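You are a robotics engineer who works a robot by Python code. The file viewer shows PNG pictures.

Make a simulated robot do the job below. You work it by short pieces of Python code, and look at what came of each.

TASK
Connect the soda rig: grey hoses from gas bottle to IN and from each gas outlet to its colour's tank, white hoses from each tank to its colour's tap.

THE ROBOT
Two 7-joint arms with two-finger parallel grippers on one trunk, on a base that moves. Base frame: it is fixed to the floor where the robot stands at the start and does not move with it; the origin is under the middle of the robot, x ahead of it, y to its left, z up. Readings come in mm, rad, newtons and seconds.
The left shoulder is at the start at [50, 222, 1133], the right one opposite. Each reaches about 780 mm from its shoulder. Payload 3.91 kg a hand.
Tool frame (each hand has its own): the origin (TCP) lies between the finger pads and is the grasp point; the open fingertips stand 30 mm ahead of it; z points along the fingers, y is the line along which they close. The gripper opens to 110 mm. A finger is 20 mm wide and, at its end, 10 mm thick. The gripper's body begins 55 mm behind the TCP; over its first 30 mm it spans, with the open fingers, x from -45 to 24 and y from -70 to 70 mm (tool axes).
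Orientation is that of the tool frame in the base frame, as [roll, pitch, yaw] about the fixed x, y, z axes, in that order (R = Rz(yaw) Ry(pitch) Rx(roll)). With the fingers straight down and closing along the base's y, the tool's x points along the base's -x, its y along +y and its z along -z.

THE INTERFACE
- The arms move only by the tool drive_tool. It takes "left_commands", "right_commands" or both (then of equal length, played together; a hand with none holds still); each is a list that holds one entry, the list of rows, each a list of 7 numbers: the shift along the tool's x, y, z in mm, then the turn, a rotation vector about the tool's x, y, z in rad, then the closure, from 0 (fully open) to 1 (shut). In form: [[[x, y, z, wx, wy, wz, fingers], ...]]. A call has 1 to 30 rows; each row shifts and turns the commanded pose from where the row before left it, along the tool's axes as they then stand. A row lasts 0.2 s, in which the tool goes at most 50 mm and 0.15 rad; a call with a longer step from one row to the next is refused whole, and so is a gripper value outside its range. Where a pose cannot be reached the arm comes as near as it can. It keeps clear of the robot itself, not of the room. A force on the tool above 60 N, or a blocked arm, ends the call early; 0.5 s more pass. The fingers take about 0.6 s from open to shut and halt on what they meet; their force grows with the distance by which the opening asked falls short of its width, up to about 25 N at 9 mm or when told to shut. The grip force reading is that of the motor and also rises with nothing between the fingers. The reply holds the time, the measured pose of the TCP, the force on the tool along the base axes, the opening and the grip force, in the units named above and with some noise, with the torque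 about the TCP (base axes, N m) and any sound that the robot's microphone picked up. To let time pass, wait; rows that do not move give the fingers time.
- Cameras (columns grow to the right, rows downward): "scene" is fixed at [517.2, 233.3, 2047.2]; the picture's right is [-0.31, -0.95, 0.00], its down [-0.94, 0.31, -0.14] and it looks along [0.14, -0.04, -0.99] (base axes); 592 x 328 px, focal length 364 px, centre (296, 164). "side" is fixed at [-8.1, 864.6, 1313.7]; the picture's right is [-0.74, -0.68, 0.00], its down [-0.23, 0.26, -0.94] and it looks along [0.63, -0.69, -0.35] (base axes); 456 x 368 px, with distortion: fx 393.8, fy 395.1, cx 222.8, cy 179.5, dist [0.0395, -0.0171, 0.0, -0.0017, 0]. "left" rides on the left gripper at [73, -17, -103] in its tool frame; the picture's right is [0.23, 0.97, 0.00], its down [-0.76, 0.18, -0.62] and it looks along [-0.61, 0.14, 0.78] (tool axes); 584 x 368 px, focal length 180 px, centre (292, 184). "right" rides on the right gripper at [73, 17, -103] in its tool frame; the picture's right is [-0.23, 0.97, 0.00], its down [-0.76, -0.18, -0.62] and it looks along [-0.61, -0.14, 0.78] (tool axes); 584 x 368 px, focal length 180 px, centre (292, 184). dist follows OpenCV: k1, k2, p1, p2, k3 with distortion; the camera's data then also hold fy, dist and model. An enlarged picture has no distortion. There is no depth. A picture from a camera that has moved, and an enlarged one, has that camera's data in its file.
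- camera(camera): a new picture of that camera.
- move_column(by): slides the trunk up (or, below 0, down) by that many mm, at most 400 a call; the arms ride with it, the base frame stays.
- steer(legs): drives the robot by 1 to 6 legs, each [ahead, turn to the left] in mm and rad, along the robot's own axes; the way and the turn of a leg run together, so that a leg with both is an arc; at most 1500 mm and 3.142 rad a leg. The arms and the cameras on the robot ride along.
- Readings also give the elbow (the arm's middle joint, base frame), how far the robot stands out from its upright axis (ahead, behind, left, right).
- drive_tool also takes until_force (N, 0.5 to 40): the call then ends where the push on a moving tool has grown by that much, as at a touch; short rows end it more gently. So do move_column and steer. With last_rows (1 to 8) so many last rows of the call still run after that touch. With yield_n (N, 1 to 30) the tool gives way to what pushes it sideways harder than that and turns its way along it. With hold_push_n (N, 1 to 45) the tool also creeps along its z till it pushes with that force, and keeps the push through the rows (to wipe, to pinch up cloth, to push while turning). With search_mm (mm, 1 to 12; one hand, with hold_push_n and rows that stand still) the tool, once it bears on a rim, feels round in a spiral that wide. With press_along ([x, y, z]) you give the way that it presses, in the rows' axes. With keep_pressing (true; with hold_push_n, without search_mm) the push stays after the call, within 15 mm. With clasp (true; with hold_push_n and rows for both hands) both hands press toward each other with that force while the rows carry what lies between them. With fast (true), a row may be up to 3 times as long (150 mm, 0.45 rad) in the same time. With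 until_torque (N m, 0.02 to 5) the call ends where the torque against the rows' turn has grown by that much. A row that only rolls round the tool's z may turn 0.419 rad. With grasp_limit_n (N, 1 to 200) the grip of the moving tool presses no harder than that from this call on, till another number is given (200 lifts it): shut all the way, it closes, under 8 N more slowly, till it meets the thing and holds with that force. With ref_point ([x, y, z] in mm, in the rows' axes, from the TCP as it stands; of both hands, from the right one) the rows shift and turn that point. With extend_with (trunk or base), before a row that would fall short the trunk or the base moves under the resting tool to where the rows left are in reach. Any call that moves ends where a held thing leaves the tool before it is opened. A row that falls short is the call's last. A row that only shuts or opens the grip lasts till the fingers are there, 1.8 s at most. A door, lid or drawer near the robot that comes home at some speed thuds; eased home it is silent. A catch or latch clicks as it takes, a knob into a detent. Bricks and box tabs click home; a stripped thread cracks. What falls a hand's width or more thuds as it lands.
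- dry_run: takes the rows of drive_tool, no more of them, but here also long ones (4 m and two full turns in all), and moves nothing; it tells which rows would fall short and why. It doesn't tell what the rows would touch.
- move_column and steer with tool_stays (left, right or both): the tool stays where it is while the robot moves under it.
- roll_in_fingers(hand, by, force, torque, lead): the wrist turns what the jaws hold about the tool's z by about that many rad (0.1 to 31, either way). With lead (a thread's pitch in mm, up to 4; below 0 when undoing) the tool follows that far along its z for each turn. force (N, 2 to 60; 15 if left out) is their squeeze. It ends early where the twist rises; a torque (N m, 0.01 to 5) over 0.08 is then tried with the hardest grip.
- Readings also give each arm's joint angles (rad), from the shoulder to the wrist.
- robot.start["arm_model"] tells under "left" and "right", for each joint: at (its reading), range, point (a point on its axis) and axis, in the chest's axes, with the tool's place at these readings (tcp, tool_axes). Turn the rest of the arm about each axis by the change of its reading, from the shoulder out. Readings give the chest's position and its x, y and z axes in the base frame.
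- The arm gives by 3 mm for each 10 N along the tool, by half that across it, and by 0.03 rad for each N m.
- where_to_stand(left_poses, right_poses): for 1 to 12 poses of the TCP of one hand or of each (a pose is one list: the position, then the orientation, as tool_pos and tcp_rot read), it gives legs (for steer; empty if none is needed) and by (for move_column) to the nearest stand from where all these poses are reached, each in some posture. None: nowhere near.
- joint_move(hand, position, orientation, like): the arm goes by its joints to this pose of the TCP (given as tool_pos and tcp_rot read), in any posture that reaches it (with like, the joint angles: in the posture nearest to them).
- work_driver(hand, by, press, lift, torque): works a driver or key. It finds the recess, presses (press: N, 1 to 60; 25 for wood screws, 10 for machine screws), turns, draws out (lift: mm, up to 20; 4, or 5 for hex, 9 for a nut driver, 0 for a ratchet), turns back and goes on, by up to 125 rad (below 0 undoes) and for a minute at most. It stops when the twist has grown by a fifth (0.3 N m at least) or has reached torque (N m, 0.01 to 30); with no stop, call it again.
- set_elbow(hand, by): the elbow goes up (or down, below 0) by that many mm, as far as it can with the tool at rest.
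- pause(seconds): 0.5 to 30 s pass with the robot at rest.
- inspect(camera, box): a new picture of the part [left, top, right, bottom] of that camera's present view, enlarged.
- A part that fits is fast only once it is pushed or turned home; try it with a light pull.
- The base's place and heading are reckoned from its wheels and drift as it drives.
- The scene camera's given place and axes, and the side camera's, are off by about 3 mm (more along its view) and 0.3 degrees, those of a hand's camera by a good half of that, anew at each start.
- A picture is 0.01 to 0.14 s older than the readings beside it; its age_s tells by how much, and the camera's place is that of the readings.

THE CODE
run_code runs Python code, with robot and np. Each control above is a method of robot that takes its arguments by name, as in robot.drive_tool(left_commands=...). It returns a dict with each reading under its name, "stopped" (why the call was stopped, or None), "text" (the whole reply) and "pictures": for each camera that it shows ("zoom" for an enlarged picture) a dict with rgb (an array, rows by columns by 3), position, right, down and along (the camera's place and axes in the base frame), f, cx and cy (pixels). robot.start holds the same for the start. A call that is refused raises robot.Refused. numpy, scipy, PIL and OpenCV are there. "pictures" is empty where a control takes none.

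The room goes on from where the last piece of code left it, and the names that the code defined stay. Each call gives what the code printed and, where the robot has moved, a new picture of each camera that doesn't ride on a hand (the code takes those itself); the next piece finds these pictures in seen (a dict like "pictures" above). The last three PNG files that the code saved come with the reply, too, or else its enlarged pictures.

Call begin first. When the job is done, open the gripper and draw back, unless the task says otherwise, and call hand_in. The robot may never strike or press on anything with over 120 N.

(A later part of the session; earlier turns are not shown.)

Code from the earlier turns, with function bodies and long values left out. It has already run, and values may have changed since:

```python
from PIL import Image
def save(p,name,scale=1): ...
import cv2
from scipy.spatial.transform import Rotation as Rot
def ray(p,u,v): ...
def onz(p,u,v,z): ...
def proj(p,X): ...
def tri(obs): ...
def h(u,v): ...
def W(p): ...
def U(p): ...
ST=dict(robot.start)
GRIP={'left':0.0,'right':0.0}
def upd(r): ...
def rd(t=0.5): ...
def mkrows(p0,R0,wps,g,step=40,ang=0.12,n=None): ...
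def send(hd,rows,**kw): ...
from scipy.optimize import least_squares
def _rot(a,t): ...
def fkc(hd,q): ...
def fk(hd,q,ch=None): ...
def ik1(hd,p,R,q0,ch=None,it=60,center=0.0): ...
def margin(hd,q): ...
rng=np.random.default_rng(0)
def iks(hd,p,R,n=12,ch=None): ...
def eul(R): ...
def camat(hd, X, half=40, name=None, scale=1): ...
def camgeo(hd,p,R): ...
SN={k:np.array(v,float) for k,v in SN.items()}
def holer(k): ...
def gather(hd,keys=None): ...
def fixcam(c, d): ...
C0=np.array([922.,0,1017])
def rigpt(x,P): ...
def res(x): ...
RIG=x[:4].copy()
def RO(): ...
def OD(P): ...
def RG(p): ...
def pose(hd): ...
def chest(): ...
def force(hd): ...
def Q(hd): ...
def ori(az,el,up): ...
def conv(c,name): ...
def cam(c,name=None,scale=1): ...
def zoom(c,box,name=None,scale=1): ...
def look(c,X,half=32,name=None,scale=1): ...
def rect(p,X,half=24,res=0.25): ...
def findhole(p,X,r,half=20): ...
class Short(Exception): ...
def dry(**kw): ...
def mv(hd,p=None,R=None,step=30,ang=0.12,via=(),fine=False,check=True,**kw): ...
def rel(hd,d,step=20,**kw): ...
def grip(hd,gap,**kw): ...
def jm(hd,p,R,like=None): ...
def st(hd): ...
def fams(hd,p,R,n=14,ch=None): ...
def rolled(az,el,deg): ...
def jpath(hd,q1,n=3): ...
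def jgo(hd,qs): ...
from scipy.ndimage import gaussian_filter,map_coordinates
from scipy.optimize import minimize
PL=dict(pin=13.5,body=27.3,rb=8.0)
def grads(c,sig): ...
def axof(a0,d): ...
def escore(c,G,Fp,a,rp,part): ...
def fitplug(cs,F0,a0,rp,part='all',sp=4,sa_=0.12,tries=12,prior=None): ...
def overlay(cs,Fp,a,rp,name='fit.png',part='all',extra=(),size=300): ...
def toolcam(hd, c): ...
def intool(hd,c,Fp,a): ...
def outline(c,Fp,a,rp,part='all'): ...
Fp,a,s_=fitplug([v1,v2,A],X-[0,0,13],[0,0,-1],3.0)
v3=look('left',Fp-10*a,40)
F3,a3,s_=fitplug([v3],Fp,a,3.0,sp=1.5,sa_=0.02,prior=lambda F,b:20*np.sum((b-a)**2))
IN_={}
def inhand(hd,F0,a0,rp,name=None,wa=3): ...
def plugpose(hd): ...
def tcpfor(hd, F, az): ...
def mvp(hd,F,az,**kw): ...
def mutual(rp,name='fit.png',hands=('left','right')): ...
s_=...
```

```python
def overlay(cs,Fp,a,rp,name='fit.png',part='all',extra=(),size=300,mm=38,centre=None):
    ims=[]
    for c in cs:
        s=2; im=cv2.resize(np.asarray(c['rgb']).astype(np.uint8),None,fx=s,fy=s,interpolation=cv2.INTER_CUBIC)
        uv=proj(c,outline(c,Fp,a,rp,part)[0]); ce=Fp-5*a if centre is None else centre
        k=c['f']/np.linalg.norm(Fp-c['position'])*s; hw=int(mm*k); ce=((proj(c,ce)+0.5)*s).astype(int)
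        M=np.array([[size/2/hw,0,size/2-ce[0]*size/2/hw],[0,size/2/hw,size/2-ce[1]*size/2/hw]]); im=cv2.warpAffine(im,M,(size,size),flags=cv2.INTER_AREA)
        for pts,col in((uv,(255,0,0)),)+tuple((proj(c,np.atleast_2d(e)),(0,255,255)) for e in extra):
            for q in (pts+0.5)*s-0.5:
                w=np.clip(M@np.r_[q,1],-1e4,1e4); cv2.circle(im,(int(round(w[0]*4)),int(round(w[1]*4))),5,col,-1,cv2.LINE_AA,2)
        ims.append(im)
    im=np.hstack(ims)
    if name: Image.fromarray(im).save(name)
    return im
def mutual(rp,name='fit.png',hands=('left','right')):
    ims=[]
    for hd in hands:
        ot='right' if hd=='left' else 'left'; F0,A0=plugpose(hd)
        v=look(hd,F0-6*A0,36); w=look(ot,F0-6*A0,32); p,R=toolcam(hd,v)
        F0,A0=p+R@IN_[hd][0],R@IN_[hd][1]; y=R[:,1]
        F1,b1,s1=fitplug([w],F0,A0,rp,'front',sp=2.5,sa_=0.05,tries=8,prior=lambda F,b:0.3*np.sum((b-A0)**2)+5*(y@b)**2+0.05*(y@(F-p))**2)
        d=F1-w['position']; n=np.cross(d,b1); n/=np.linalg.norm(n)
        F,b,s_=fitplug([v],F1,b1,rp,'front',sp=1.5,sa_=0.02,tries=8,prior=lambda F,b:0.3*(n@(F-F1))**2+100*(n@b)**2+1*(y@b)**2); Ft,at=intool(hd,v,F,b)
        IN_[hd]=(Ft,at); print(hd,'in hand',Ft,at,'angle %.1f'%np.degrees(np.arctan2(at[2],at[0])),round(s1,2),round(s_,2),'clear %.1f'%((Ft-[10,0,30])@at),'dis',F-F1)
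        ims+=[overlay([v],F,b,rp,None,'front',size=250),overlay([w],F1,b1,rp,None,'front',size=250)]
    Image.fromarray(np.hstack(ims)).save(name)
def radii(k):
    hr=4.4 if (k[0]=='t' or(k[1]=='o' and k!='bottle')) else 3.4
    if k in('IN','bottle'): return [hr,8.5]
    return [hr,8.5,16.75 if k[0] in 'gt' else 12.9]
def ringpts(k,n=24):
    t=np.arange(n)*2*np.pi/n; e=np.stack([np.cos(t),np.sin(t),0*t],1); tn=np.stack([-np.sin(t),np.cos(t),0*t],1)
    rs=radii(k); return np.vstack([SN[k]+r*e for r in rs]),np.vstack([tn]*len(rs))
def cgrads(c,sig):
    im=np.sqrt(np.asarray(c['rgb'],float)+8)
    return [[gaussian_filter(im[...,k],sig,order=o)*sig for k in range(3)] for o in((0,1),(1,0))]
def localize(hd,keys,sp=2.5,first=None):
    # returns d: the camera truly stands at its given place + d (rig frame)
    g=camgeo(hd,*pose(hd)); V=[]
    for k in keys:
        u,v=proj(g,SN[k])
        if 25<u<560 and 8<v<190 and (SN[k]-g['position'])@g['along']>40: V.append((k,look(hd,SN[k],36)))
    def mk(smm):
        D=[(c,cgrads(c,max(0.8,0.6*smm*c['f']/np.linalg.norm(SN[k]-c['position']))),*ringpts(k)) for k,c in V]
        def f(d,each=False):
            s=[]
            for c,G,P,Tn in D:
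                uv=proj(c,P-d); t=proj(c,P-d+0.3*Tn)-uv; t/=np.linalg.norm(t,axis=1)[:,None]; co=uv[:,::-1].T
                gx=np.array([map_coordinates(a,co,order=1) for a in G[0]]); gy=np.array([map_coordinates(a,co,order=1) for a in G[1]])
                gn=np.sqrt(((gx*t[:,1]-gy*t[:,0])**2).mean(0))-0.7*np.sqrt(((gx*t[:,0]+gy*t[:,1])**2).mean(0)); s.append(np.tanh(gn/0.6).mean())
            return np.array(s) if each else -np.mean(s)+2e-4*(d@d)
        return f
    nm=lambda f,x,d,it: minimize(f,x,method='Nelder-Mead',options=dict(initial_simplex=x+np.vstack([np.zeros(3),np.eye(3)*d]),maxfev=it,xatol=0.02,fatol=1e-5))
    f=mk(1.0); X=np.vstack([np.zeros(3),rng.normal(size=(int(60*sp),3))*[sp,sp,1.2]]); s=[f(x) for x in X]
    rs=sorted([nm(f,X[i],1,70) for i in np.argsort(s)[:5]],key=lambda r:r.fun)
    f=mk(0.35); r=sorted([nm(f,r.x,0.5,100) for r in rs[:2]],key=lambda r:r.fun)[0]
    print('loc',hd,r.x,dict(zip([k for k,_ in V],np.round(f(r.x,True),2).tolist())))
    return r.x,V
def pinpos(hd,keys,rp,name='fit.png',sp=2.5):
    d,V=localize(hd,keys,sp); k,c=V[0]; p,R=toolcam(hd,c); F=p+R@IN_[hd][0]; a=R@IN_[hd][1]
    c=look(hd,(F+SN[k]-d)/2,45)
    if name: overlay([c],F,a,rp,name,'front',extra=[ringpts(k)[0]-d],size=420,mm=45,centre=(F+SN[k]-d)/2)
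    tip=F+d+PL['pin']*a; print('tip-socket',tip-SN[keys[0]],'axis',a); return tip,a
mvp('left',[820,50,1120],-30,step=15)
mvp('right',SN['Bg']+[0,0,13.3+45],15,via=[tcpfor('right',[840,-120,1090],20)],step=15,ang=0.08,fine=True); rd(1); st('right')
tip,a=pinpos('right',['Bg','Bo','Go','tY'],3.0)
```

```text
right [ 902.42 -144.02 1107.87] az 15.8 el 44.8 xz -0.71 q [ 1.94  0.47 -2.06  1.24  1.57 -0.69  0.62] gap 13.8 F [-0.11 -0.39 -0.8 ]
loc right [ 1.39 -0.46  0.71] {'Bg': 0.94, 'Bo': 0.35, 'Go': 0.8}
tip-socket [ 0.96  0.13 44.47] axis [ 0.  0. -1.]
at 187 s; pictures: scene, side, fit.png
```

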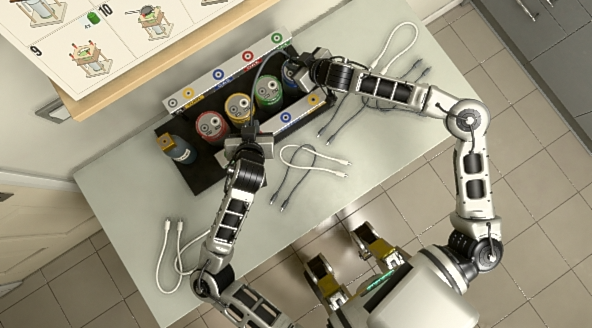

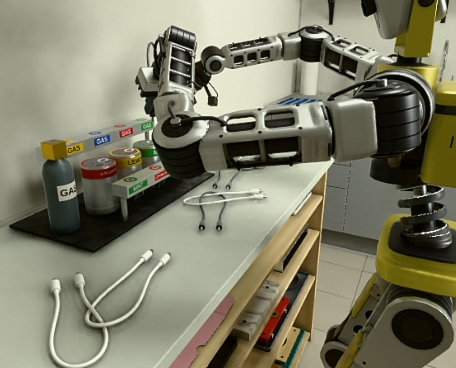

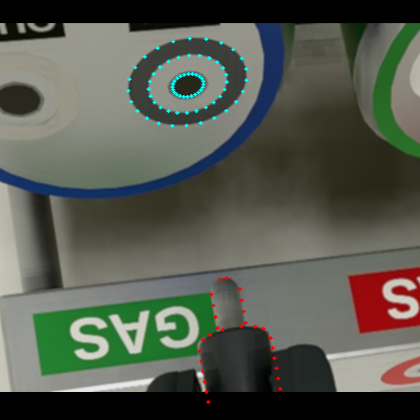

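```python
e=tip-SN['Bg']; rel('right',-e+[0,0,7],step=8); rd(0.5)
tip,a=pinpos('right',['Bg','Go'],3.0,'f1.png')
e=tip-SN['Bg']; rel('right',[-e[0],-e[1],0]); rd(0.5); z0=pose('right')[0][2]-e[2]
r=rel('right',[0,0,-e[2]-13.3-2],step=2,until_force=6); print(r['text'][:120]); st('right'); print('depth',z0-pose('right')[0][2]); print([k for k in r if 'sound' in k or 'hear' in k or 'micro' in k])
look('right',SN['Bg']+[0,0,10],36,'z.png',1);
```

```text
loc right [ 0.29  0.21 -0.02] {'Bg': 0.92, 'Go': 0.9}
tip-socket [-0.03 -1.02  6.61] axis [ 0.  0. -1.]
STOPPED stopped in row 11 (right hand): the force on the tool changed by as much as was asked; the commanded pose now lies on the row's line, as far along as the tool got
clock: 191.9
left_tool_pos: [755.9, 267.4, 1155.4]
left_tcp_rot: [3.102, 0.774, 2.858]
left_ft_force: [0.4, 0.6, -1.2]
l
right [ 901.71 -142.47 1055.47] az 16.0 el 44.9 xz -0.71 q [ 1.88  0.46 -2.13  1.26  1.48 -0.59  0.72] gap 13.8 F [ 0.13 -0.66  0.7 ]
depth 8.789927698178417
[]
at 192 s; pictures: scene, side, f1.png, z.png
```

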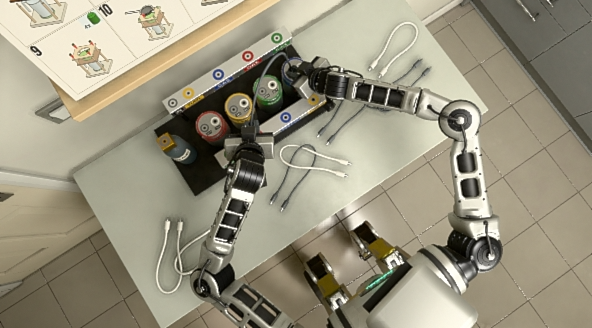

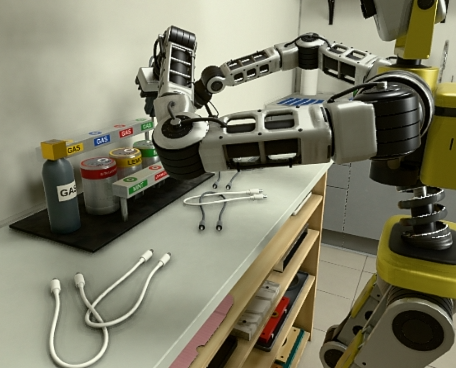

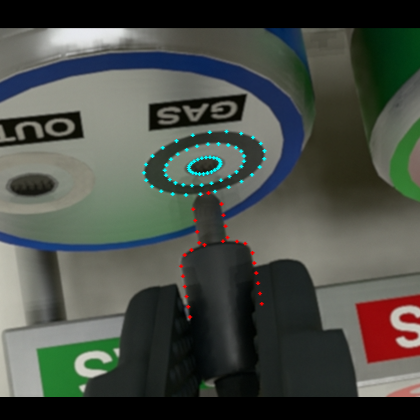

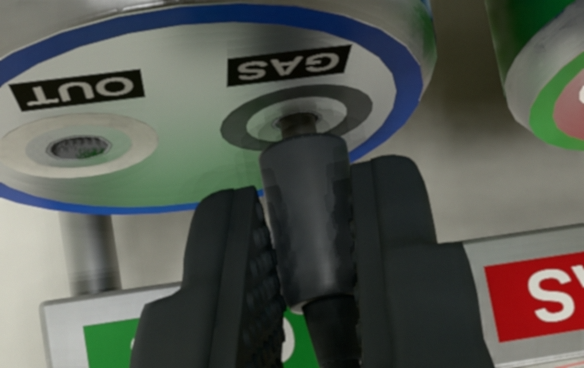

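```python
K0=set(robot.start.keys())|{"right joints allow a turn about the tool's z of","left joints allow a turn about the tool's z of"}
def extra(r): return {k:v for k,v in r.items() if k not in K0}
for i in range(9):
    r=rel('right',[0,0,-1.2],step=2); r2=rd(0.5); print(i,round(z0-pose('right')[0][2],1),force('right'),extra(r),extra(r2))
    if force('right')[2]>22: break
look('right',SN['Bg']+[0,0,10],36,'z.png',1);
```

```text
0 8.8 [ 0.29 -0.08 -0.3 ] {'stops so far': 1} {'left_mean force': [0.03, -0.09, -0.14], 'right_mean force': [-0.47, -0.01, 0.08], 'stops so far': 1}
1 8.9 [0.65 0.86 2.1 ] {'stops so far': 1} {'left_mean force': [0.19, -0.11, -0.2], 'right_mean force': [-0.51, -0.42, 1.63], 'stops so far': 1}
2 8.9 [ 0.81 -0.44  3.3 ] {'stops so far': 1} {'left_mean force': [-0.11, 0.19, -0.33], 'right_mean force': [-0.14, -0.1, 3.6], 'stops so far': 1}
3 9.1 [0.75 0.83 6.1 ] {'stops so far': 1} {'left_mean force': [-0.04, -0.03, -0.26], 'right_mean force': [0.8, 0.6, 6.26], 'stops so far': 1}
4 9.3 [-0.26 -0.55  7.2 ] {'stops so far': 1} {'left_mean force': [0.0, -0.8, -0.69], 'right_mean force': [-0.36, -0.12, 6.94], 'stops so far': 1}
5 8.9 [ 0.09 -1.17  7.7 ] {'stops so far': 1} {'left_mean force': [-0.06, 0.18, -0.18], 'right_mean force': [0.95, -0.68, 8.7], 'stops so far': 1}
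6 9.3 [ 0.68 -1.64  9.3 ] {'stops so far': 1} {'left_mean force': [-0.32, 0.03, -0.03], 'right_mean force': [1.18, -0.94, 9.41], 'stops so far': 1}
7 10.0 [ 0.37 -1.66 11.  ] {'stops so far': 1} {'left_mean force': [-0.11, 0.15, -0.29], 'right_mean force': [1.1, -1.53, 10.63], 'stops so far': 1}
8 10.1 [ 0.87 -1.7  10.5 ] {'stops so far': 1} {'left_mean force': [0.24, -0.2, -0.23], 'right_mean force': [1.16, -1.05, 10.96], 'stops so far': 1}
at 200 s; pictures: scene, side, z.png
```

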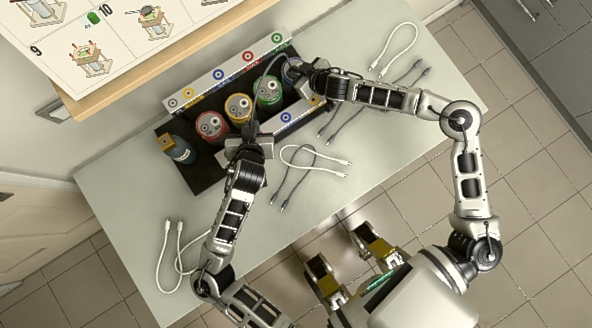

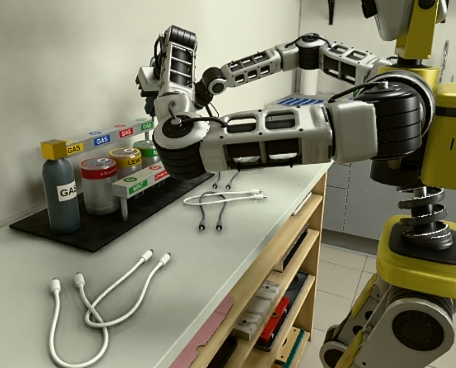

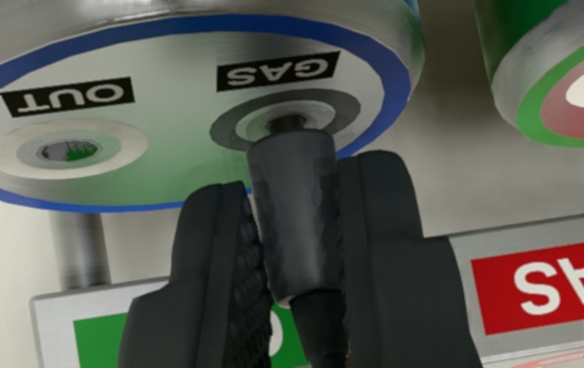

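```python
K0|={'stops so far','left_mean force','right_mean force'}
def mforce(hd): return RO().T@np.array(ST[hd+'_mean force'])
for i in range(12):
    r=rel('right',[0,0,-1.2],step=2); r2=rd(0.5); print(i,round(z0-pose('right')[0][2],1),mforce('right'),ST['right_ft_torque'],extra(r),extra(r2))
    if mforce('right')[2]>22: break
look('right',SN['Bg']+[0,0,10],36,'z.png',1);
```

```text
0 10.4 [ 0.57 -2.08 11.95] [0.03, -0.28, -0.04] {} {}
1 10.5 [ 0.63 -2.26 14.13] [0.07, -0.29, -0.05] {} {}
2 10.6 [ 0.04 -2.28 14.61] [0.05, -0.3, -0.08] {} {}
3 14.7 [ 1.22 -1.9  11.92] [0.05, -0.23, -0.06] {'heard': 'snap'} {}
4 14.8 [ 1.55 -1.04 13.1 ] [0.09, -0.21, -0.06] {} {}
5 14.8 [ 1.6  -0.94 14.2 ] [0.08, -0.25, -0.05] {} {}
6 14.9 [ 1.06 -1.51 15.55] [0.07, -0.29, -0.05] {} {}
7 14.9 [-0.19 -2.01 16.87] [0.08, -0.29, -0.09] {} {}
8 15.0 [ 0.79 -1.4  18.26] [0.09, -0.36, -0.06] {} {}
9 15.2 [ 0.65 -1.73 20.34] [0.11, -0.39, -0.05] {} {}
10 15.7 [ 0.31 -1.63 20.96] [0.12, -0.4, -0.06] {} {}
11 15.7 [-0.22 -1.93 22.64] [0.13, -0.41, -0.04] {} {}
at 211 s; pictures: scene, side, z.png
```

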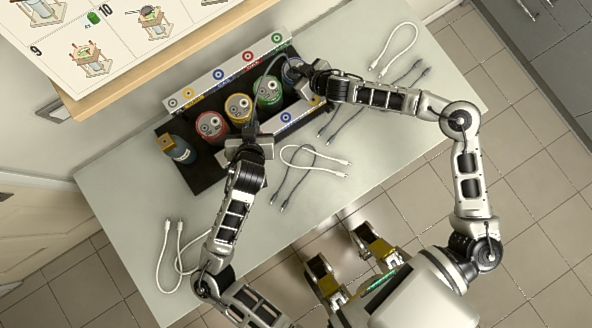

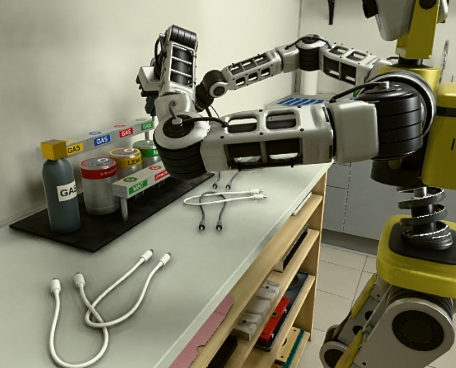

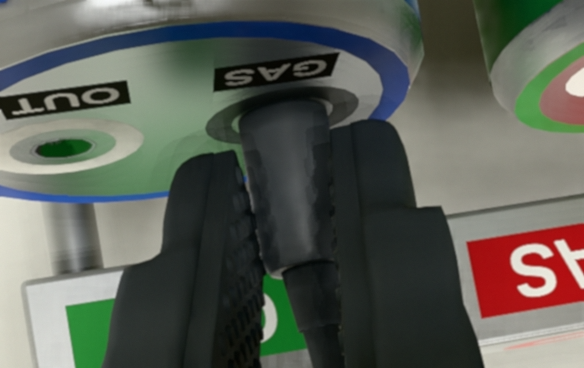

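```python
def setforce(hd,fz,n=12):
    for i in range(n):
        rd(0.5); f=mforce(hd)[2]
        if abs(f-fz)<1.0: break
        rel(hd,[0,0,float(np.clip((f-fz)/2.0,-2,5))],step=3)
    return f
print(setforce('right',0),z0-pose('right')[0][2])
print(setforce('right',-3.5,5),z0-pose('right')[0][2])
print(setforce('right',0),z0-pose('right')[0][2])
grip('right',32); 
p,R=pose('right'); mv('right',p-45*R[:,2],step=10); 
look('right',SN['Bg']+[0,0,15],36,'z.png',1)
mv('right',[720,-260,1180],ori(15,45,False)); 
look('scene',[880,-50,1100],60,'t.png',2); 
```

```text
-0.08 14.789927698178417
-3.7 13.289927698178417
0.62 13.389927698178326
at 226 s; pictures: scene, side, z.png, t.png
```

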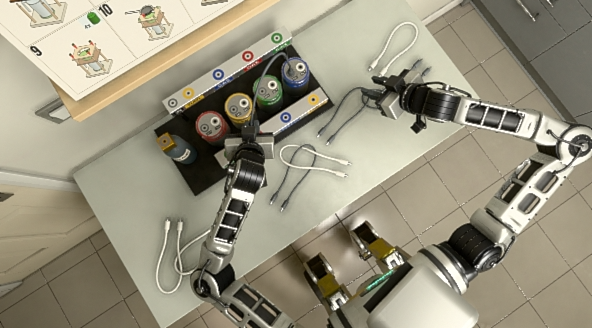

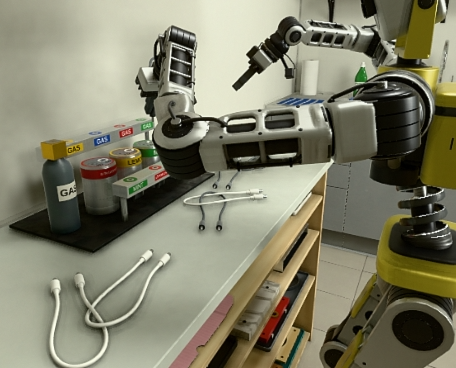

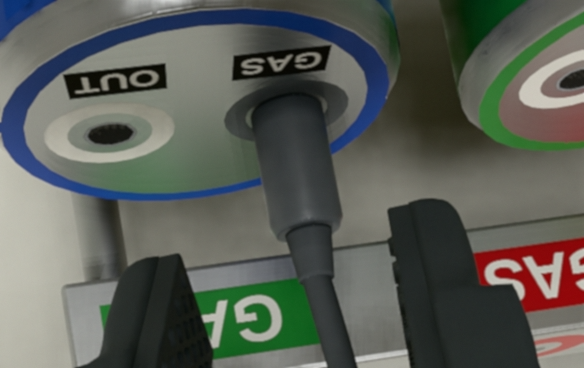

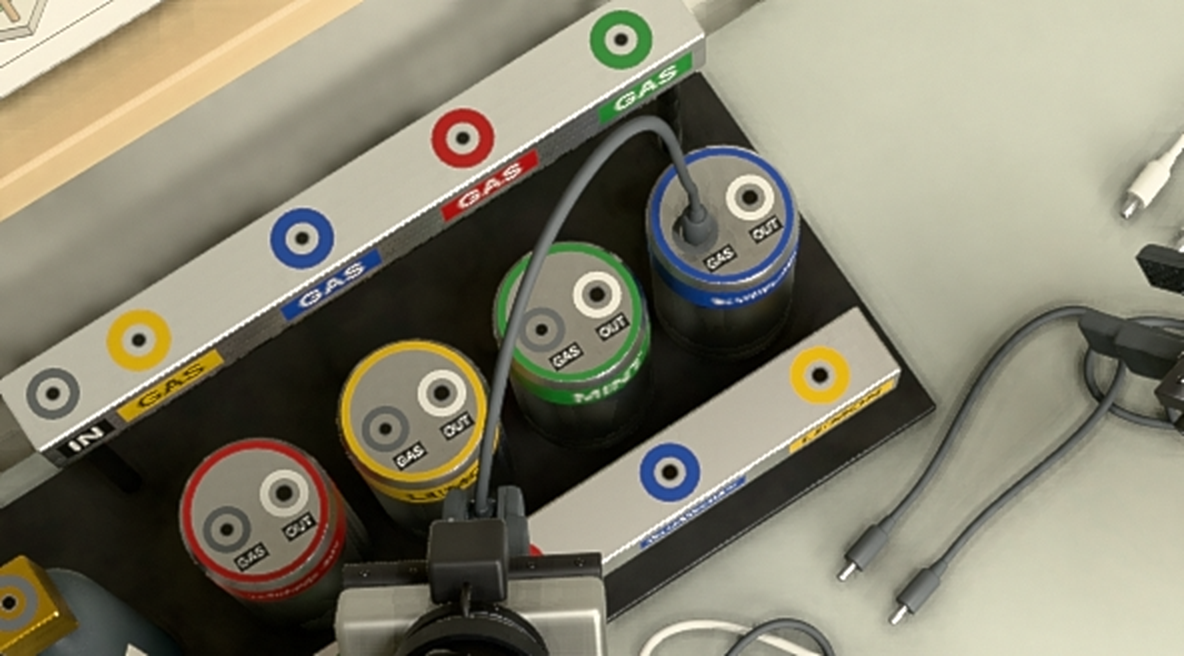

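```python
def seat(hd,k,keys,name='seat.png'):
    d,V=localize(hd,keys); c=look(hd,SN[k]+[0,0,15],32); G=grads(c,max(0.8,0.2*c['f']/np.linalg.norm(SN[k]-c['position'])))
    a=np.array([0,0,-1.]); zs=np.arange(-3,8,0.1); best=(-1,)
    for dl in np.arange(-0.8,0.9,0.2):
        s=[escore(c,G,SN[k]-d+[0,0,z]+dl*c['right'],a,0.01,'all') for z in zs]
        if max(s)>best[0]: best=(max(s),zs[int(np.argmax(s))],dl)
    print(k,'seat gap %.1f'%best[1],round(best[0],2),round(best[2],1))
    return overlay([c],SN[k]-d+[0,0,best[1]]+best[2]*c['right'],a,0.01,name,extra=[ringpts(k)[0]-d],size=500,mm=28,centre=SN[k]+[0,0,15])
mv('right',[860,-165,1060],ori(20,45,False)); rd(1)
seat('right','Bg',['Bg','Bo','Go','Gg']);
mv('right',[700,-300,1180],ori(10,45,False),via=[([780,-200,1120],ori(20,45,False))])
```

```text
loc right [ 1.1  -0.14  2.08] {'Bg': 0.2, 'Bo': 0.65, 'Go': 0.9, 'Gg': 0.33}
Bg seat gap -0.6 0.39 -0.0
at 231 s; pictures: scene, side, seat.png
```

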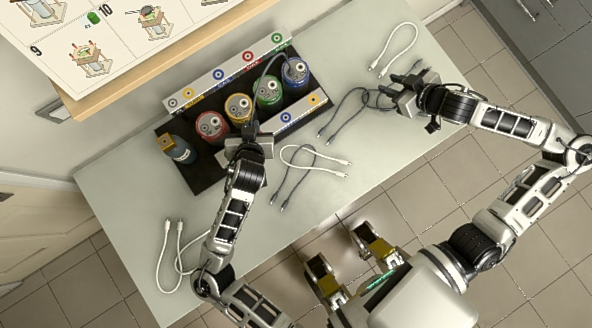

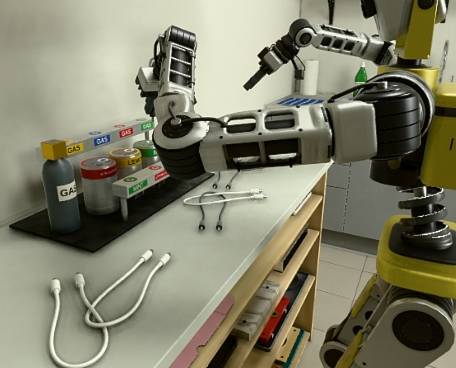

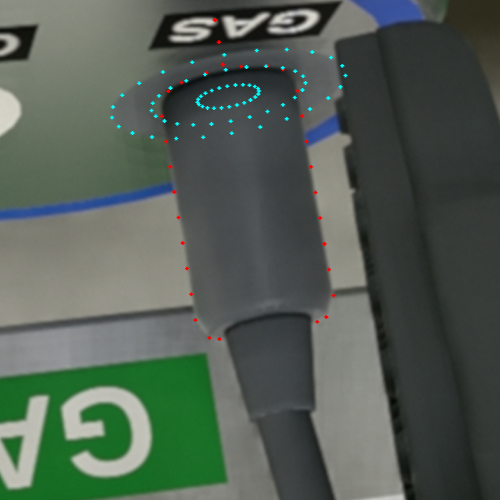

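```python
def chest_at(th,z=None,pos=None):
    c,C=chest(); c=c.copy()
    if z: c[2]=z
    if pos is not None: c[:2]=pos
    return c,Rot.from_euler('z',np.radians(th)).as_matrix()
def heading(): return np.degrees(np.arctan2(*chest()[1][1::-1,0]))
def best(hd,p,R,ch=None,q0=None):
    q,ok=ik1(hd,np.array(p,float),R,Q(hd) if q0 is None else q0,ch,center=0.5); return q if ok else None
for th in(-20,-28,-35):
    for az in(-15,-30):
        print(th,az,best('left',*tcpfor('left',SN['gB']+[0,0,50],az),chest_at(th)))
def turn_to(th,stay=None):
    kw=dict(tool_stays=stay) if stay else {}
    r=upd(robot.steer(legs=[[0,float(np.radians(th-heading()))]],**kw)); print('turn',r['stopped'],round(heading(),1),chest()[0]); return r
turn_to(-28,'left'); st('left'); st('right')
```

```text
-20 -15 [ 1.49  0.49 -0.97  0.87  0.85 -1.22  0.34]
-20 -30 [ 1.47  0.51 -0.87  0.8   1.02 -1.18 -0.04]
-28 -15 [ 1.44  0.77 -0.99  1.1   0.89 -1.27  0.44]
-28 -30 [ 1.41  0.8  -0.9   1.05  1.08 -1.21  0.07]
-35 -15 [ 1.4   1.   -0.98  1.26  0.94 -1.29  0.5 ]
-35 -30 [ 1.35  1.03 -0.88  1.2   1.13 -1.22  0.13]
turn None -28.1 [ 224.93    1.36 1188.47]
left [ 806.84   54.7  1154.27] az -28.5 el 45.5 xz -0.70 q [ 1.15  1.19 -0.7   2.06  1.12 -1.48  0.66] gap 12.9 F [-0.11  0.34 -0.7 ]
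right [ 499.86 -486.7  1177.67] az -18.1 el 44.7 xz -0.71 q [ 2.42  1.31 -2.07  2.08  1.45 -1.09  0.65] gap 31.6 F [-0.41  0.01  0.5 ]
at 237 s; pictures: scene, side
```

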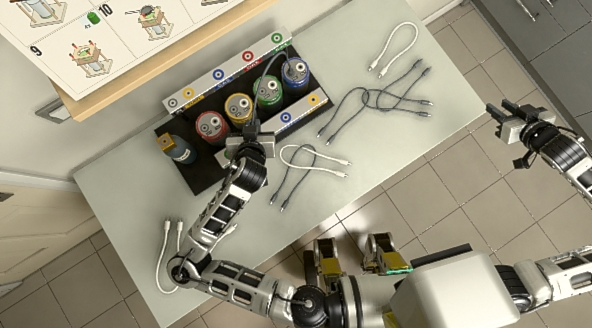

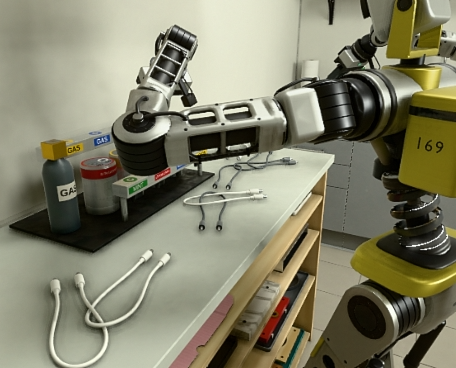

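```python
USED={'Bg'}
def recal(hd,half=24,apply=True):
    global RIG
    rd(0.5); g=camgeo(hd,*pose(hd)); O=[]
    for k in SN:
        u,v=proj(g,SN[k]); d=SN[k]-g['position']
        if k in USED or not(30<u<554 and 12<v<185) or d@g['along']<50 or -d[2]/np.linalg.norm(d)<0.25: continue
        z=look(hd,SN[k],36); Y,s,im=findhole(z,SN[k],holer(k),half)
        if Y is not None and s>0.88: O.append((k,z,proj(z,Y)))
    if len(O)<2: print('recal: only',[o[0] for o in O]); return
    def f(x):
        e=[]
        for k,z,uv in O:
            X=Rot.from_euler('z',x[3]).as_matrix()@(SN[k]-C0)+C0+x[:3]; e+=list((proj(z,X)-uv)/z['f']*np.linalg.norm(X-z['position'])/0.3)
        return np.r_[e,x[2]/1.5,x[3]/0.05]
    s=least_squares(f,np.zeros(4),loss='cauchy'); s=least_squares(f,least_squares(f,np.zeros(4),loss='soft_l1').x,loss='cauchy'); x=s.x
    print('recal',hd,x[:3],'yaw %.2f deg'%np.degrees(x[3]),[o[0] for o in O],'med res %.2f max %.2f'%(np.median(np.abs(s.fun[:-2]))*0.3,np.abs(s.fun[:-2]).max()*0.3))
    if apply:
        RIG=RIG.copy(); RIG[:3]+=Rot.from_euler('z',RIG[3]).as_matrix()@x[:3]*[1,1,0]; RIG[3]+=x[3]
recal('left')
mvp('left',SN['gB']+[0,0,13.3+40],-22,step=12,fine=True); rd(1); st('left')
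tip,a=pinpos('left',['gB','gY','gR','Yg'],3.0,sp=3)
look('scene',[950,-50,1100],50,'t.png',1); 
```

```text
recal left [-0.04  3.8  -0.34] yaw 0.24 deg ['IN', 'gY', 'gB', 'gG', 'Rg', 'Ro', 'Yg', 'Yo', 'Gg', 'Go', 'Bo', 'tB', 'tY'] med res 0.03 max 0.15
left [1006.56   49.03 1143.97] az -20.2 el 45.5 xz -0.70 q [ 1.37  0.77 -0.8   1.1   0.89 -1.3   0.24] gap 12.9 F [-0.15 -0.17  0.6 ]
loc left [-1.26 -0.17  0.53] {'gB': 0.96, 'gY': 0.83, 'gR': 0.93}
tip-socket [-0.59 -0.09 42.51] axis [ 0.  0. -1.]
at 242 s; pictures: scene, side, fit.png, t.png
```

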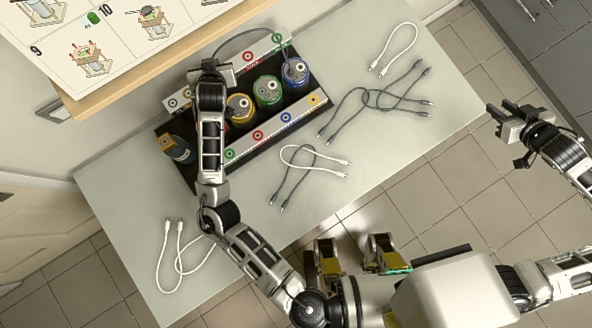

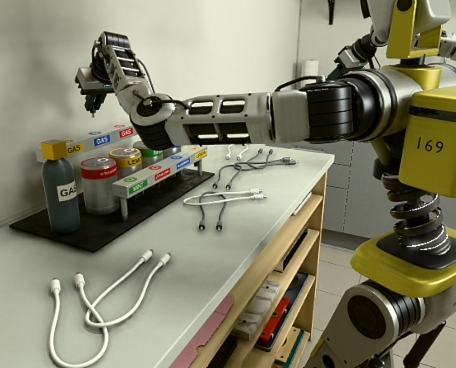

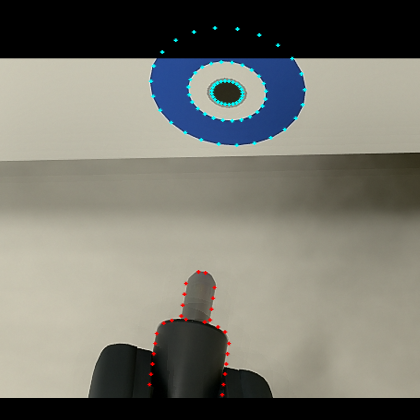

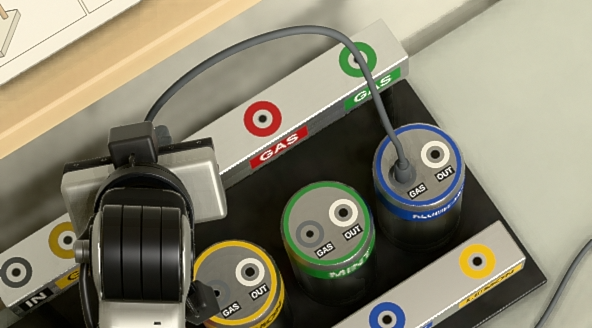

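```python
def insert(hd,k,keys,rp,tip=None):
    if tip is not None:
        rel(hd,SN[k]-tip+[0,0,8],step=8); rd(0.5)
    for i in range(3):
        tip,a=pinpos(hd,[k]+keys,rp,'f1.png',sp=1.5); e=tip-SN[k]
        if np.linalg.norm(e[:2])>6: raise Short('far off')
        if np.linalg.norm(e[:2])>0.4: rel(hd,[-e[0],-e[1],0])
        rd(0.5)
        if np.linalg.norm(e[:2])<1.5: break
    z0=pose(hd)[0][2]-e[2]; dep=lambda: z0-pose(hd)[0][2]
    rows=mkrows(*pose(hd),[(pose(hd)[0]+[0,0,-e[2]-15],pose(hd)[1])],GRIP[hd],2)
    r=upd(robot.drive_tool(**{hd+'_commands':[rows]},until_force=6)); snap='snap' in str(r.get('heard'))
    print('touch at depth %.1f'%dep(),extra(r))
    if dep()<5.5:
        look(hd,SN[k]+[0,0,10],36,'z.png',1); rel(hd,[0,0,6]); raise Short('not in hole')
    log=[]
    for i in range(24):
        r=rel(hd,[0,0,-1.8],step=2); r2=rd(0.5); f=mforce(hd)
        hs=[x.get('heard') for x in(r,r2) if x.get('heard')]; snap=snap or any('snap' in x for x in hs)
        log.append('%.1f/%.0f%s'%(dep(),f[2],hs or ''))
        if f[2]>28 or(snap and f[2]>13): break
        if np.linalg.norm(f[:2])>3.5: rel(hd,np.r_[f[:2]*0.25,0])
    print(' '.join(log),'lat',f[:2])
    setforce(hd,0.5); print('snap',snap,'depth %.1f'%dep(),mforce(hd))
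    if snap: USED.add(k)
    return snap
def letgo(hd,k,gap=32,back=45,name='z.png'):
    grip(hd,gap); p,R=pose(hd); mv(hd,p-back*R[:,2],step=10)
    look(hd,SN[k]+[0,0,15],36,name,1)
if insert('left','gB',['gY','gR'],3.0,tip): letgo('left','gB')
```

```text
loc left [-1.35  0.95  1.41] {'gB': 0.96, 'gY': 0.6, 'gR': 0.66}
tip-socket [-1.03  0.62  7.62] axis [ 0.  0. -1.]
touch at depth 8.2 {'stopped in row 12 (left hand)': "the force on the tool changed by as much as was asked; the commanded pose now lies on the row's line, as far along as the tool got"}
8.2/3 8.2/5 8.4/7 10.7/10 11.0/11 10.2/12 10.5/14 14.3/12['snap'] 14.4/13 lat [-0.74  1.69]
snap True depth 13.9 [-2.64  1.52  0.74]
at 266 s; pictures: scene, side, f1.png, z.png
```

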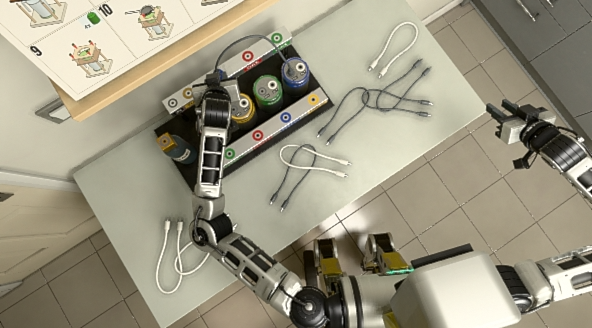

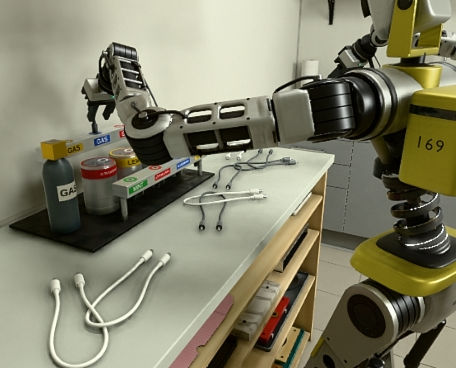

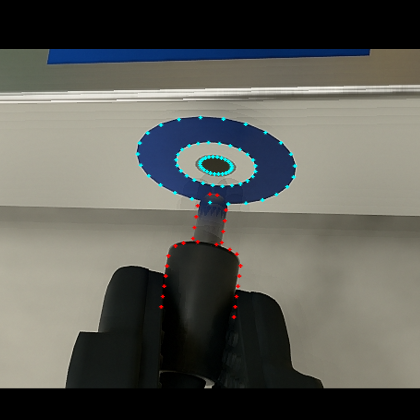

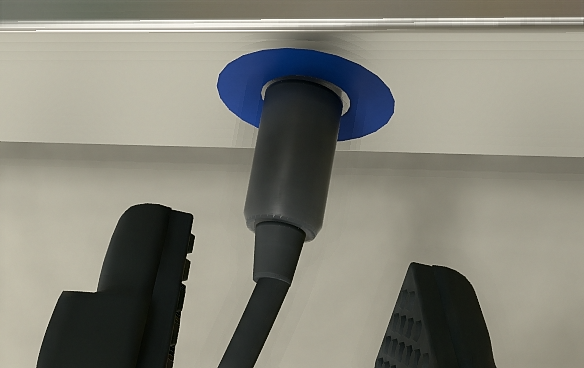

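```python
p,R=pose('left'); mv('left',[850,120,1200],R,step=20); mv('left',[680,280,1250],ori(-25,45,False))
turn_to(0); st('left'); st('right')
mv('right',[600,-330,1250],ori(10,50,False))
look('side',[950,-50,1100],55,'s.png',1); A=look('scene',[950,-50,1100],50,'t.png',1); B=zoom('scene',[260,130,370,220],'b.png',2)
```

```text
turn None -0.4 [ 226.59    0.33 1190.97]
left [ 498.03  458.35 1252.07] az 2.7 el 45.0 xz -0.71 q [ 1.43  2.18 -0.72  2.15  1.95 -1.34  0.19] gap 32.1 F [ 0.83 -0.75 -0.9 ]
right [ 695.16 -306.03 1177.87] az 9.5 el 44.7 xz -0.71 q [ 2.41  1.31 -2.07  2.08  1.45 -1.09  0.65] gap 31.6 F [-0.66 -0.12  0.  ]
at 274 s; pictures: scene, side, s.png, t.png, b.png
```

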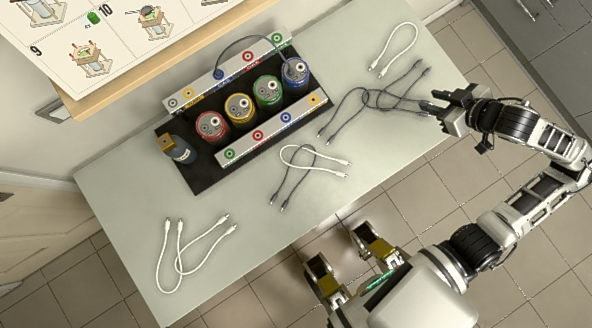

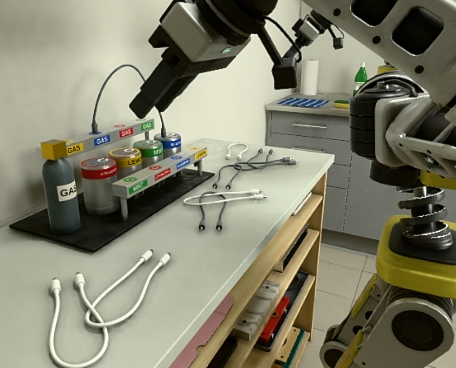

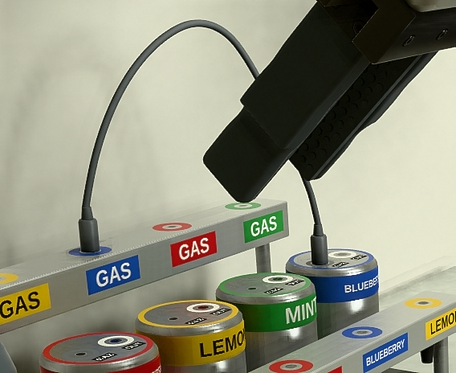

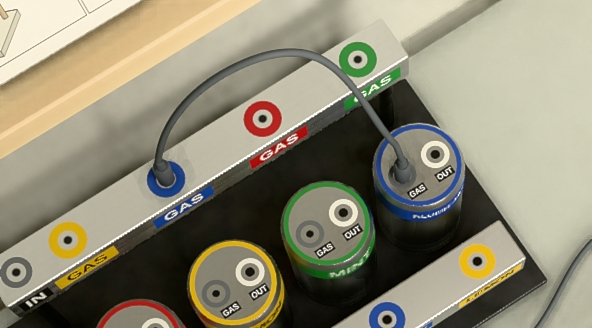

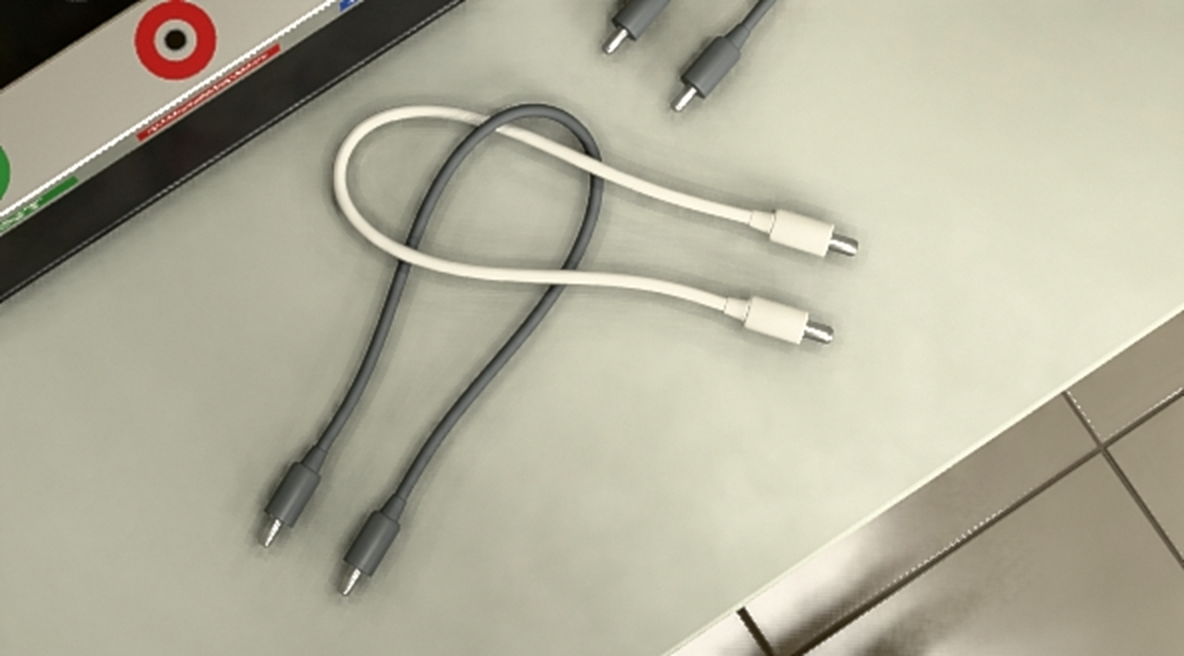

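```python
def dirv(az): return np.array([np.cos(np.radians(az)),np.sin(np.radians(az)),0])
ZT=881.0
def tiltpose(c,az,el=45):
    # c: middle of the plug's body on the table
    R=ori(az,el,True); corner=np.array([c[0],c[1],ZT+0.8])-4*dirv(az); return corner-R@[-10,0,30],R
for nm,hd,c,az in [('G1','right',(706,-150),106),('G3','right',(760,-538),-76),('G2','right',(636,-478),-133),('G5','right',(615,91),118),('WC','left',(597,-110),-139),('WA','left',(740,403),-35),('WB','left',(644,277),-80)]:
    F=fams(hd,*tiltpose(c,az),n=12); print(nm,hd)
    for q in F: print('   ',q,round(margin(hd,q),2),'elbow',fk(hd,q)[2][3])
```

```text
G1 right
    [ 1.13  0.74 -1.33  1.24 -1.06  1.32 -1.55] 0.69 elbow [ 487.31 -409.24 1096.4 ]
    [ 0.94  0.67 -0.97  1.24  1.84 -1.47  1.66] 0.54 elbow [ 477.02 -395.67 1056.4 ]
    [ 1.71 -0.28  2.4   1.24  1.48  1.6  -2.71] 0.12 elbow [ 564.58 -154.47 1216.21]
G3 right
    [ 1.08  0.93 -1.28  1.24  0.54 -1.46 -1.41] 0.55 elbow [ 447.15 -450.01 1104.71]
    [ 0.61  0.37  0.06  1.24 -0.42 -1.5  -2.09] 0.5 elbow [ 448.93 -332.03  974.79]
    [ 1.31  0.94 -1.66  1.24 -2.42  1.38  1.85] 0.44 elbow [ 457.87 -452.25 1139.96]
    [ 0.89 -0.15  0.94  1.24  1.96  1.06  0.61] 0.25 elbow [ 513.22 -194.25 1013.28]
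    [ 1.77 -0.    2.52  1.24  2.72 -0.33 -1.49] 0.05 elbow [ 570.08 -234.63 1233.69]
G2 right
    [ 0.86 -0.14  0.81  1.18 -1.47 -1.75 -1.65] 0.26 elbow [ 509.35 -196.63 1007.86]
    [ 1.08 -0.27  1.25  1.18  1.28  1.49  1.52] 0.13 elbow [ 536.52 -162.29 1060.1 ]
    [ 1.33  0.86 -1.68  1.18  1.17 -1.94 -0.5 ] 0.07 elbow [ 476.17 -436.19 1138.85]
G5 right
    [ 1.21  0.3  -1.54  1.41 -1.18  1.04 -1.19] 0.7 elbow [ 546.36 -292.18 1088.39]
    [ 0.97  0.25 -1.19  1.41  1.65 -1.28  2.02] 0.65 elbow [ 520.13 -279.24 1030.58]
    [ 0.49 -0.31 -0.25  1.41  0.7  -1.97  1.74] 0.03 elbow [ 426.48 -128.05  951.58]
WC left
    [ 1.2   0.1  -1.49  1.15 -1.13  1.34 -1.51] 0.5 elbow [ 556.6   230.09 1084.25]
    [ 1.06  0.07 -1.25  1.15  1.77 -1.49  1.68] 0.47 elbow [ 540.76  222.37 1049.45]
    [ 0.7  -0.23 -0.51  1.15  1.   -1.96  1.59] 0.05 elbow [475.83 143.75 981.82]
WA left
    [ 0.51  1.31 -0.77  1.51 -1.23  0.68 -0.81] 1.01 elbow [ 336.69  505.97 1119.53]
    [ 0.57  1.32 -0.84  1.51  1.94 -0.66  2.32] 0.68 elbow [ 338.11  506.84 1124.33]
    [ 1.55 -0.    2.05  1.51 -0.93 -1.57  0.87] 0.4 elbow [ 575.73  236.7  1176.5 ]
    [ 1.66  0.06  2.18  1.51  2.08  1.46 -2.34] 0.38 elbow [ 574.27  254.65 1206.12]
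WB left
    [ 0.46  1.23 -0.7   1.67 -1.12  1.1  -1.33] 0.84 elbow [ 343.06  498.54 1098.89]
    [ 0.5   1.25 -0.75  1.67  2.04 -1.09  1.8 ] 0.82 elbow [ 344.48  499.82 1103.89]
    [ 1.74 -0.09  2.28  1.67 -1.51 -1.63  0.22] 0.28 elbow [ 573.74  208.99 1228.47]
at 274 s; pictures: none, as the robot has not moved
```

```python
def goto(hd,p,R,q=None,n=6,**kw):
    # rows along a joint-space blend, so that the arm ends in the posture q
    q=best(hd,p,R) if q is None else best(hd,p,R,q0=q)
    if q is None: raise Short('no ik')
    wps=[fk(hd,a_)[:2] for a_ in jpath(hd,q,n)[:-1]]
    kw.setdefault('ang',0.1); r=mv(hd,p,R,via=wps,**kw)
    return r
def tablefit(hd,c,az,rp,name='fit.png',sp=3,sa_=0.08):
    a0=dirv(az); F0=np.array([c[0],c[1],ZT+7.5])+13*a0; v=look(hd,F0-8*a0,40)
    F,a,s_=fitplug([v],F0,a0,rp,sp=sp,sa_=sa_,prior=lambda F,b:0.05*(F[2]-13*b[2]-ZT-7.5)**2+10*b[2]**2)
    c=F-13*a; o=v['position']; c=o+(c-o)*(ZT+7.5-o[2])/(c[2]-o[2]); az=np.degrees(np.arctan2(a[1],a[0]))
    overlay([v],F,a,rp,name,size=380,mm=45); print('plug',c,'az %.1f'%az,'az-slope %.2f'%a[2],round(s_,2)); return c,az
def prepick(hd,c,az,q,rp,joint=False):
    p,R=tiltpose(c,az); pre=p+[0,0,150]
    q=best(hd,pre,R,q0=q)
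    if joint: jm(hd,pre,R,q)
    else: goto(hd,pre,R,q)
    grip(hd,36); mv(hd,p+[0,0,35],R,fine=True); rd(0.5); st(hd)
    return tablefit(hd,c,az,rp)
def pick(hd,c,az,rp):
    p,R=tiltpose(c,az); mv(hd,p+[0,0,9],R,fine=True,step=10); rd(0.5)
    c2,az2=tablefit(hd,c,az,rp,'f2.png',1.5,0.03); v=cam(hd); pt,Rt=toolcam(hd,v)
    d=tiltpose(c2,az)[0]-pt; d[2]=0
    if np.linalg.norm(d)>6: raise Short('plug fit jumped')
    if np.linalg.norm(d)>0.5: rel(hd,d)
    r=upd(robot.drive_tool(**{hd+'_commands':[mkrows(*pose(hd),[(pose(hd)[0]+[0,0,-16],pose(hd)[1])],GRIP[hd],2)]},until_force=2.5))
    p,R=pose(hd); zc=(p+R@[-10,0,30])[2]; print('corner z %.1f'%zc,bool(r['stopped']))
    if zc>ZT+3: raise Short('touched high')
    rel(hd,[0,0,1.2]); g=grip(hd,0); print('gap',g,ST[hd+'_grasp_force'])
    if not 11<g<16: raise Short('bad grip')
    IN_[hd]=(np.array([8.5,0,38.5]),np.array([.707,0,.707]))
    rel(hd,[0,0,24],step=8)
c,az=prepick('right',(706,-150),106,[0.94,0.67,-0.97,1.24,1.84,-1.47,1.66],3.0)
```

```text
right [ 709.27 -167.92  945.77] az 106.3 el 45.1 xz 0.71 q [ 1.54  0.76 -1.9   1.29  2.49 -1.17  1.48] gap 35.7 F [-0.38 -0.62  0.7 ]
plug [ 710.47 -158.95  888.5 ] az 105.0 az-slope -0.00 0.27
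at 282 s; pictures: scene, side, fit.png
```

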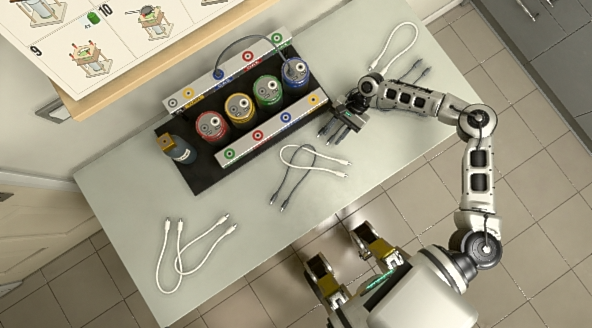

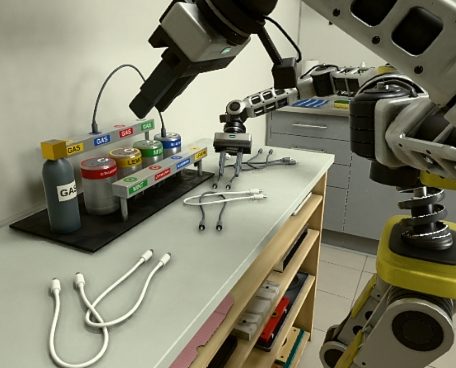

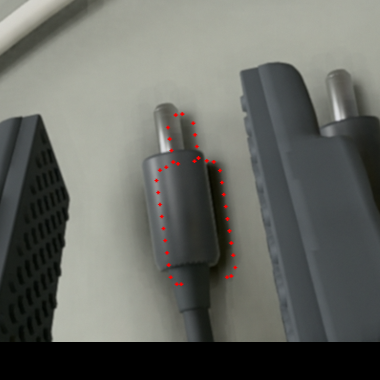

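```python
def fitplug(cs,F0,a0,rp,part='all',sp=4,sa_=0.12,tries=8,prior=None,N=30000):
    F0=np.array(F0,float); a0=np.array(a0,float); a0/=np.linalg.norm(a0); sp=np.ones(3)*sp
    GG=lambda smm:[grads(c,max(0.8,smm*c['f']/np.linalg.norm(F0-c['position']))) for c in cs]
    def mk(Gs):
        def f(x):
            a=axof(a0,x[3:5]/25); Fp=F0+x[:3]+10*(a-a0)
            return -np.mean([escore(c,G,Fp,a,rp,part) for c,G in zip(cs,Gs)])+(prior(Fp,a) if prior else 0)
        return f
    Gs=GG(0.7); X=rng.normal(size=(N,5))*np.r_[sp,[sa_*25]*2]; X[0]=0
    e1=np.cross(a0,[0.3,0.5,0.81]); e1/=np.linalg.norm(e1); e2=np.cross(a0,e1); da=(X[:,3:4]*e1+X[:,4:5]*e2)/25; S=np.zeros(N)
    for c,G in zip(cs,Gs):
        P,Tn,Wt=outline(c,F0,a0,rp,part); t=proj(c,P+0.3*Tn)-proj(c,P); t/=np.linalg.norm(t,axis=1)[:,None]+1e-9
        PP=P[None]+X[:,None,:3]+((P-F0)@a0+10)[None,:,None]*da[:,None,:]
        uv=np.rint(proj(c,PP)).astype(int); H,W_=G[0].shape; ok=(uv[...,0]>=0)&(uv[...,0]<W_)&(uv[...,1]>=0)&(uv[...,1]<H)
        i=np.clip(uv[...,0],0,W_-1); j=np.clip(uv[...,1],0,H-1); gx,gy=G[0][j,i],G[1][j,i]
        g=np.abs(gx*t[:,1]-gy*t[:,0])-0.5*np.abs(gx*t[:,0]+gy*t[:,1]); S+=(np.tanh(g/0.8)*ok*Wt).sum(1)/Wt.sum()
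    f=mk(Gs); top=np.argsort(-S)[:250]; sc_=np.array([f(X[i]) for i in top])
    nm=lambda f,x,d,it: minimize(f,x,method='Nelder-Mead',options=dict(initial_simplex=x+np.vstack([np.zeros(5),np.eye(5)*d]),maxfev=it,xatol=0.02,fatol=1e-4))
    rs=sorted([nm(f,X[top[i]],1.0,150) for i in np.argsort(sc_)[:tries]],key=lambda r:r.fun)[:3]
    f=mk(GG(0.4)); rs=sorted([nm(f,r.x,0.8,200) for r in rs],key=lambda r:r.fun)
    f=mk(GG(0.2)); r=nm(f,rs[0].x,0.4,300); x=r.x; a=axof(a0,x[3:5]/25)
    return F0+x[:3]+10*(a-a0),a,-r.fun
def tablefit(hd,c,az,rp,name='fit.png',sp=6,sa_=0.08):
    a0=dirv(az); F0=np.array([c[0],c[1],ZT+7.5])+13*a0; v=look(hd,F0-8*a0,40)
    F,a,s_=fitplug([v],F0,a0,rp,sp=[sp,sp,0.7],sa_=sa_,prior=lambda F,b:0.02*(F[2]-13*b[2]-ZT-7.5)**2+10*b[2]**2)
    c=F-13*a; o=v['position']; c=o+(c-o)*(ZT+7.5-o[2])/(c[2]-o[2]); az=np.degrees(np.arctan2(a[1],a[0]))
    overlay([v],F,a,rp,name,size=380,mm=45); print('plug',c,'az %.1f'%az,'az-slope %.2f'%a[2],round(s_,2))
    if s_<0.42: raise Short('poor fit')
    return c,az
c,az=tablefit('right',(706,-150),106,3.0)
pick('right',c,az,3.0)
p,R=pose('right'); mv('right',p+[0,0,110],R,step=10); st('right')
look('scene',[700,-300,900],60,'t.png',1);
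```

```text
plug [ 710.45 -158.78  888.5 ] az 105.0 az-slope -0.01 0.28
Traceback (most recent call last):
  File "code52", line 31, in <module>
    c,az=tablefit('right',(706,-150),106,3.0)
         ~~~~~~~~^^^^^^^^^^^^^^^^^^^^^^^^^^^^
  File "code52", line 29, in tablefit
    if s_<0.42: raise Short('poor fit')
                ^^^^^^^^^^^^^^^^^^^^^^^
Short: poor fit
at 282 s; pictures: fit.png
```

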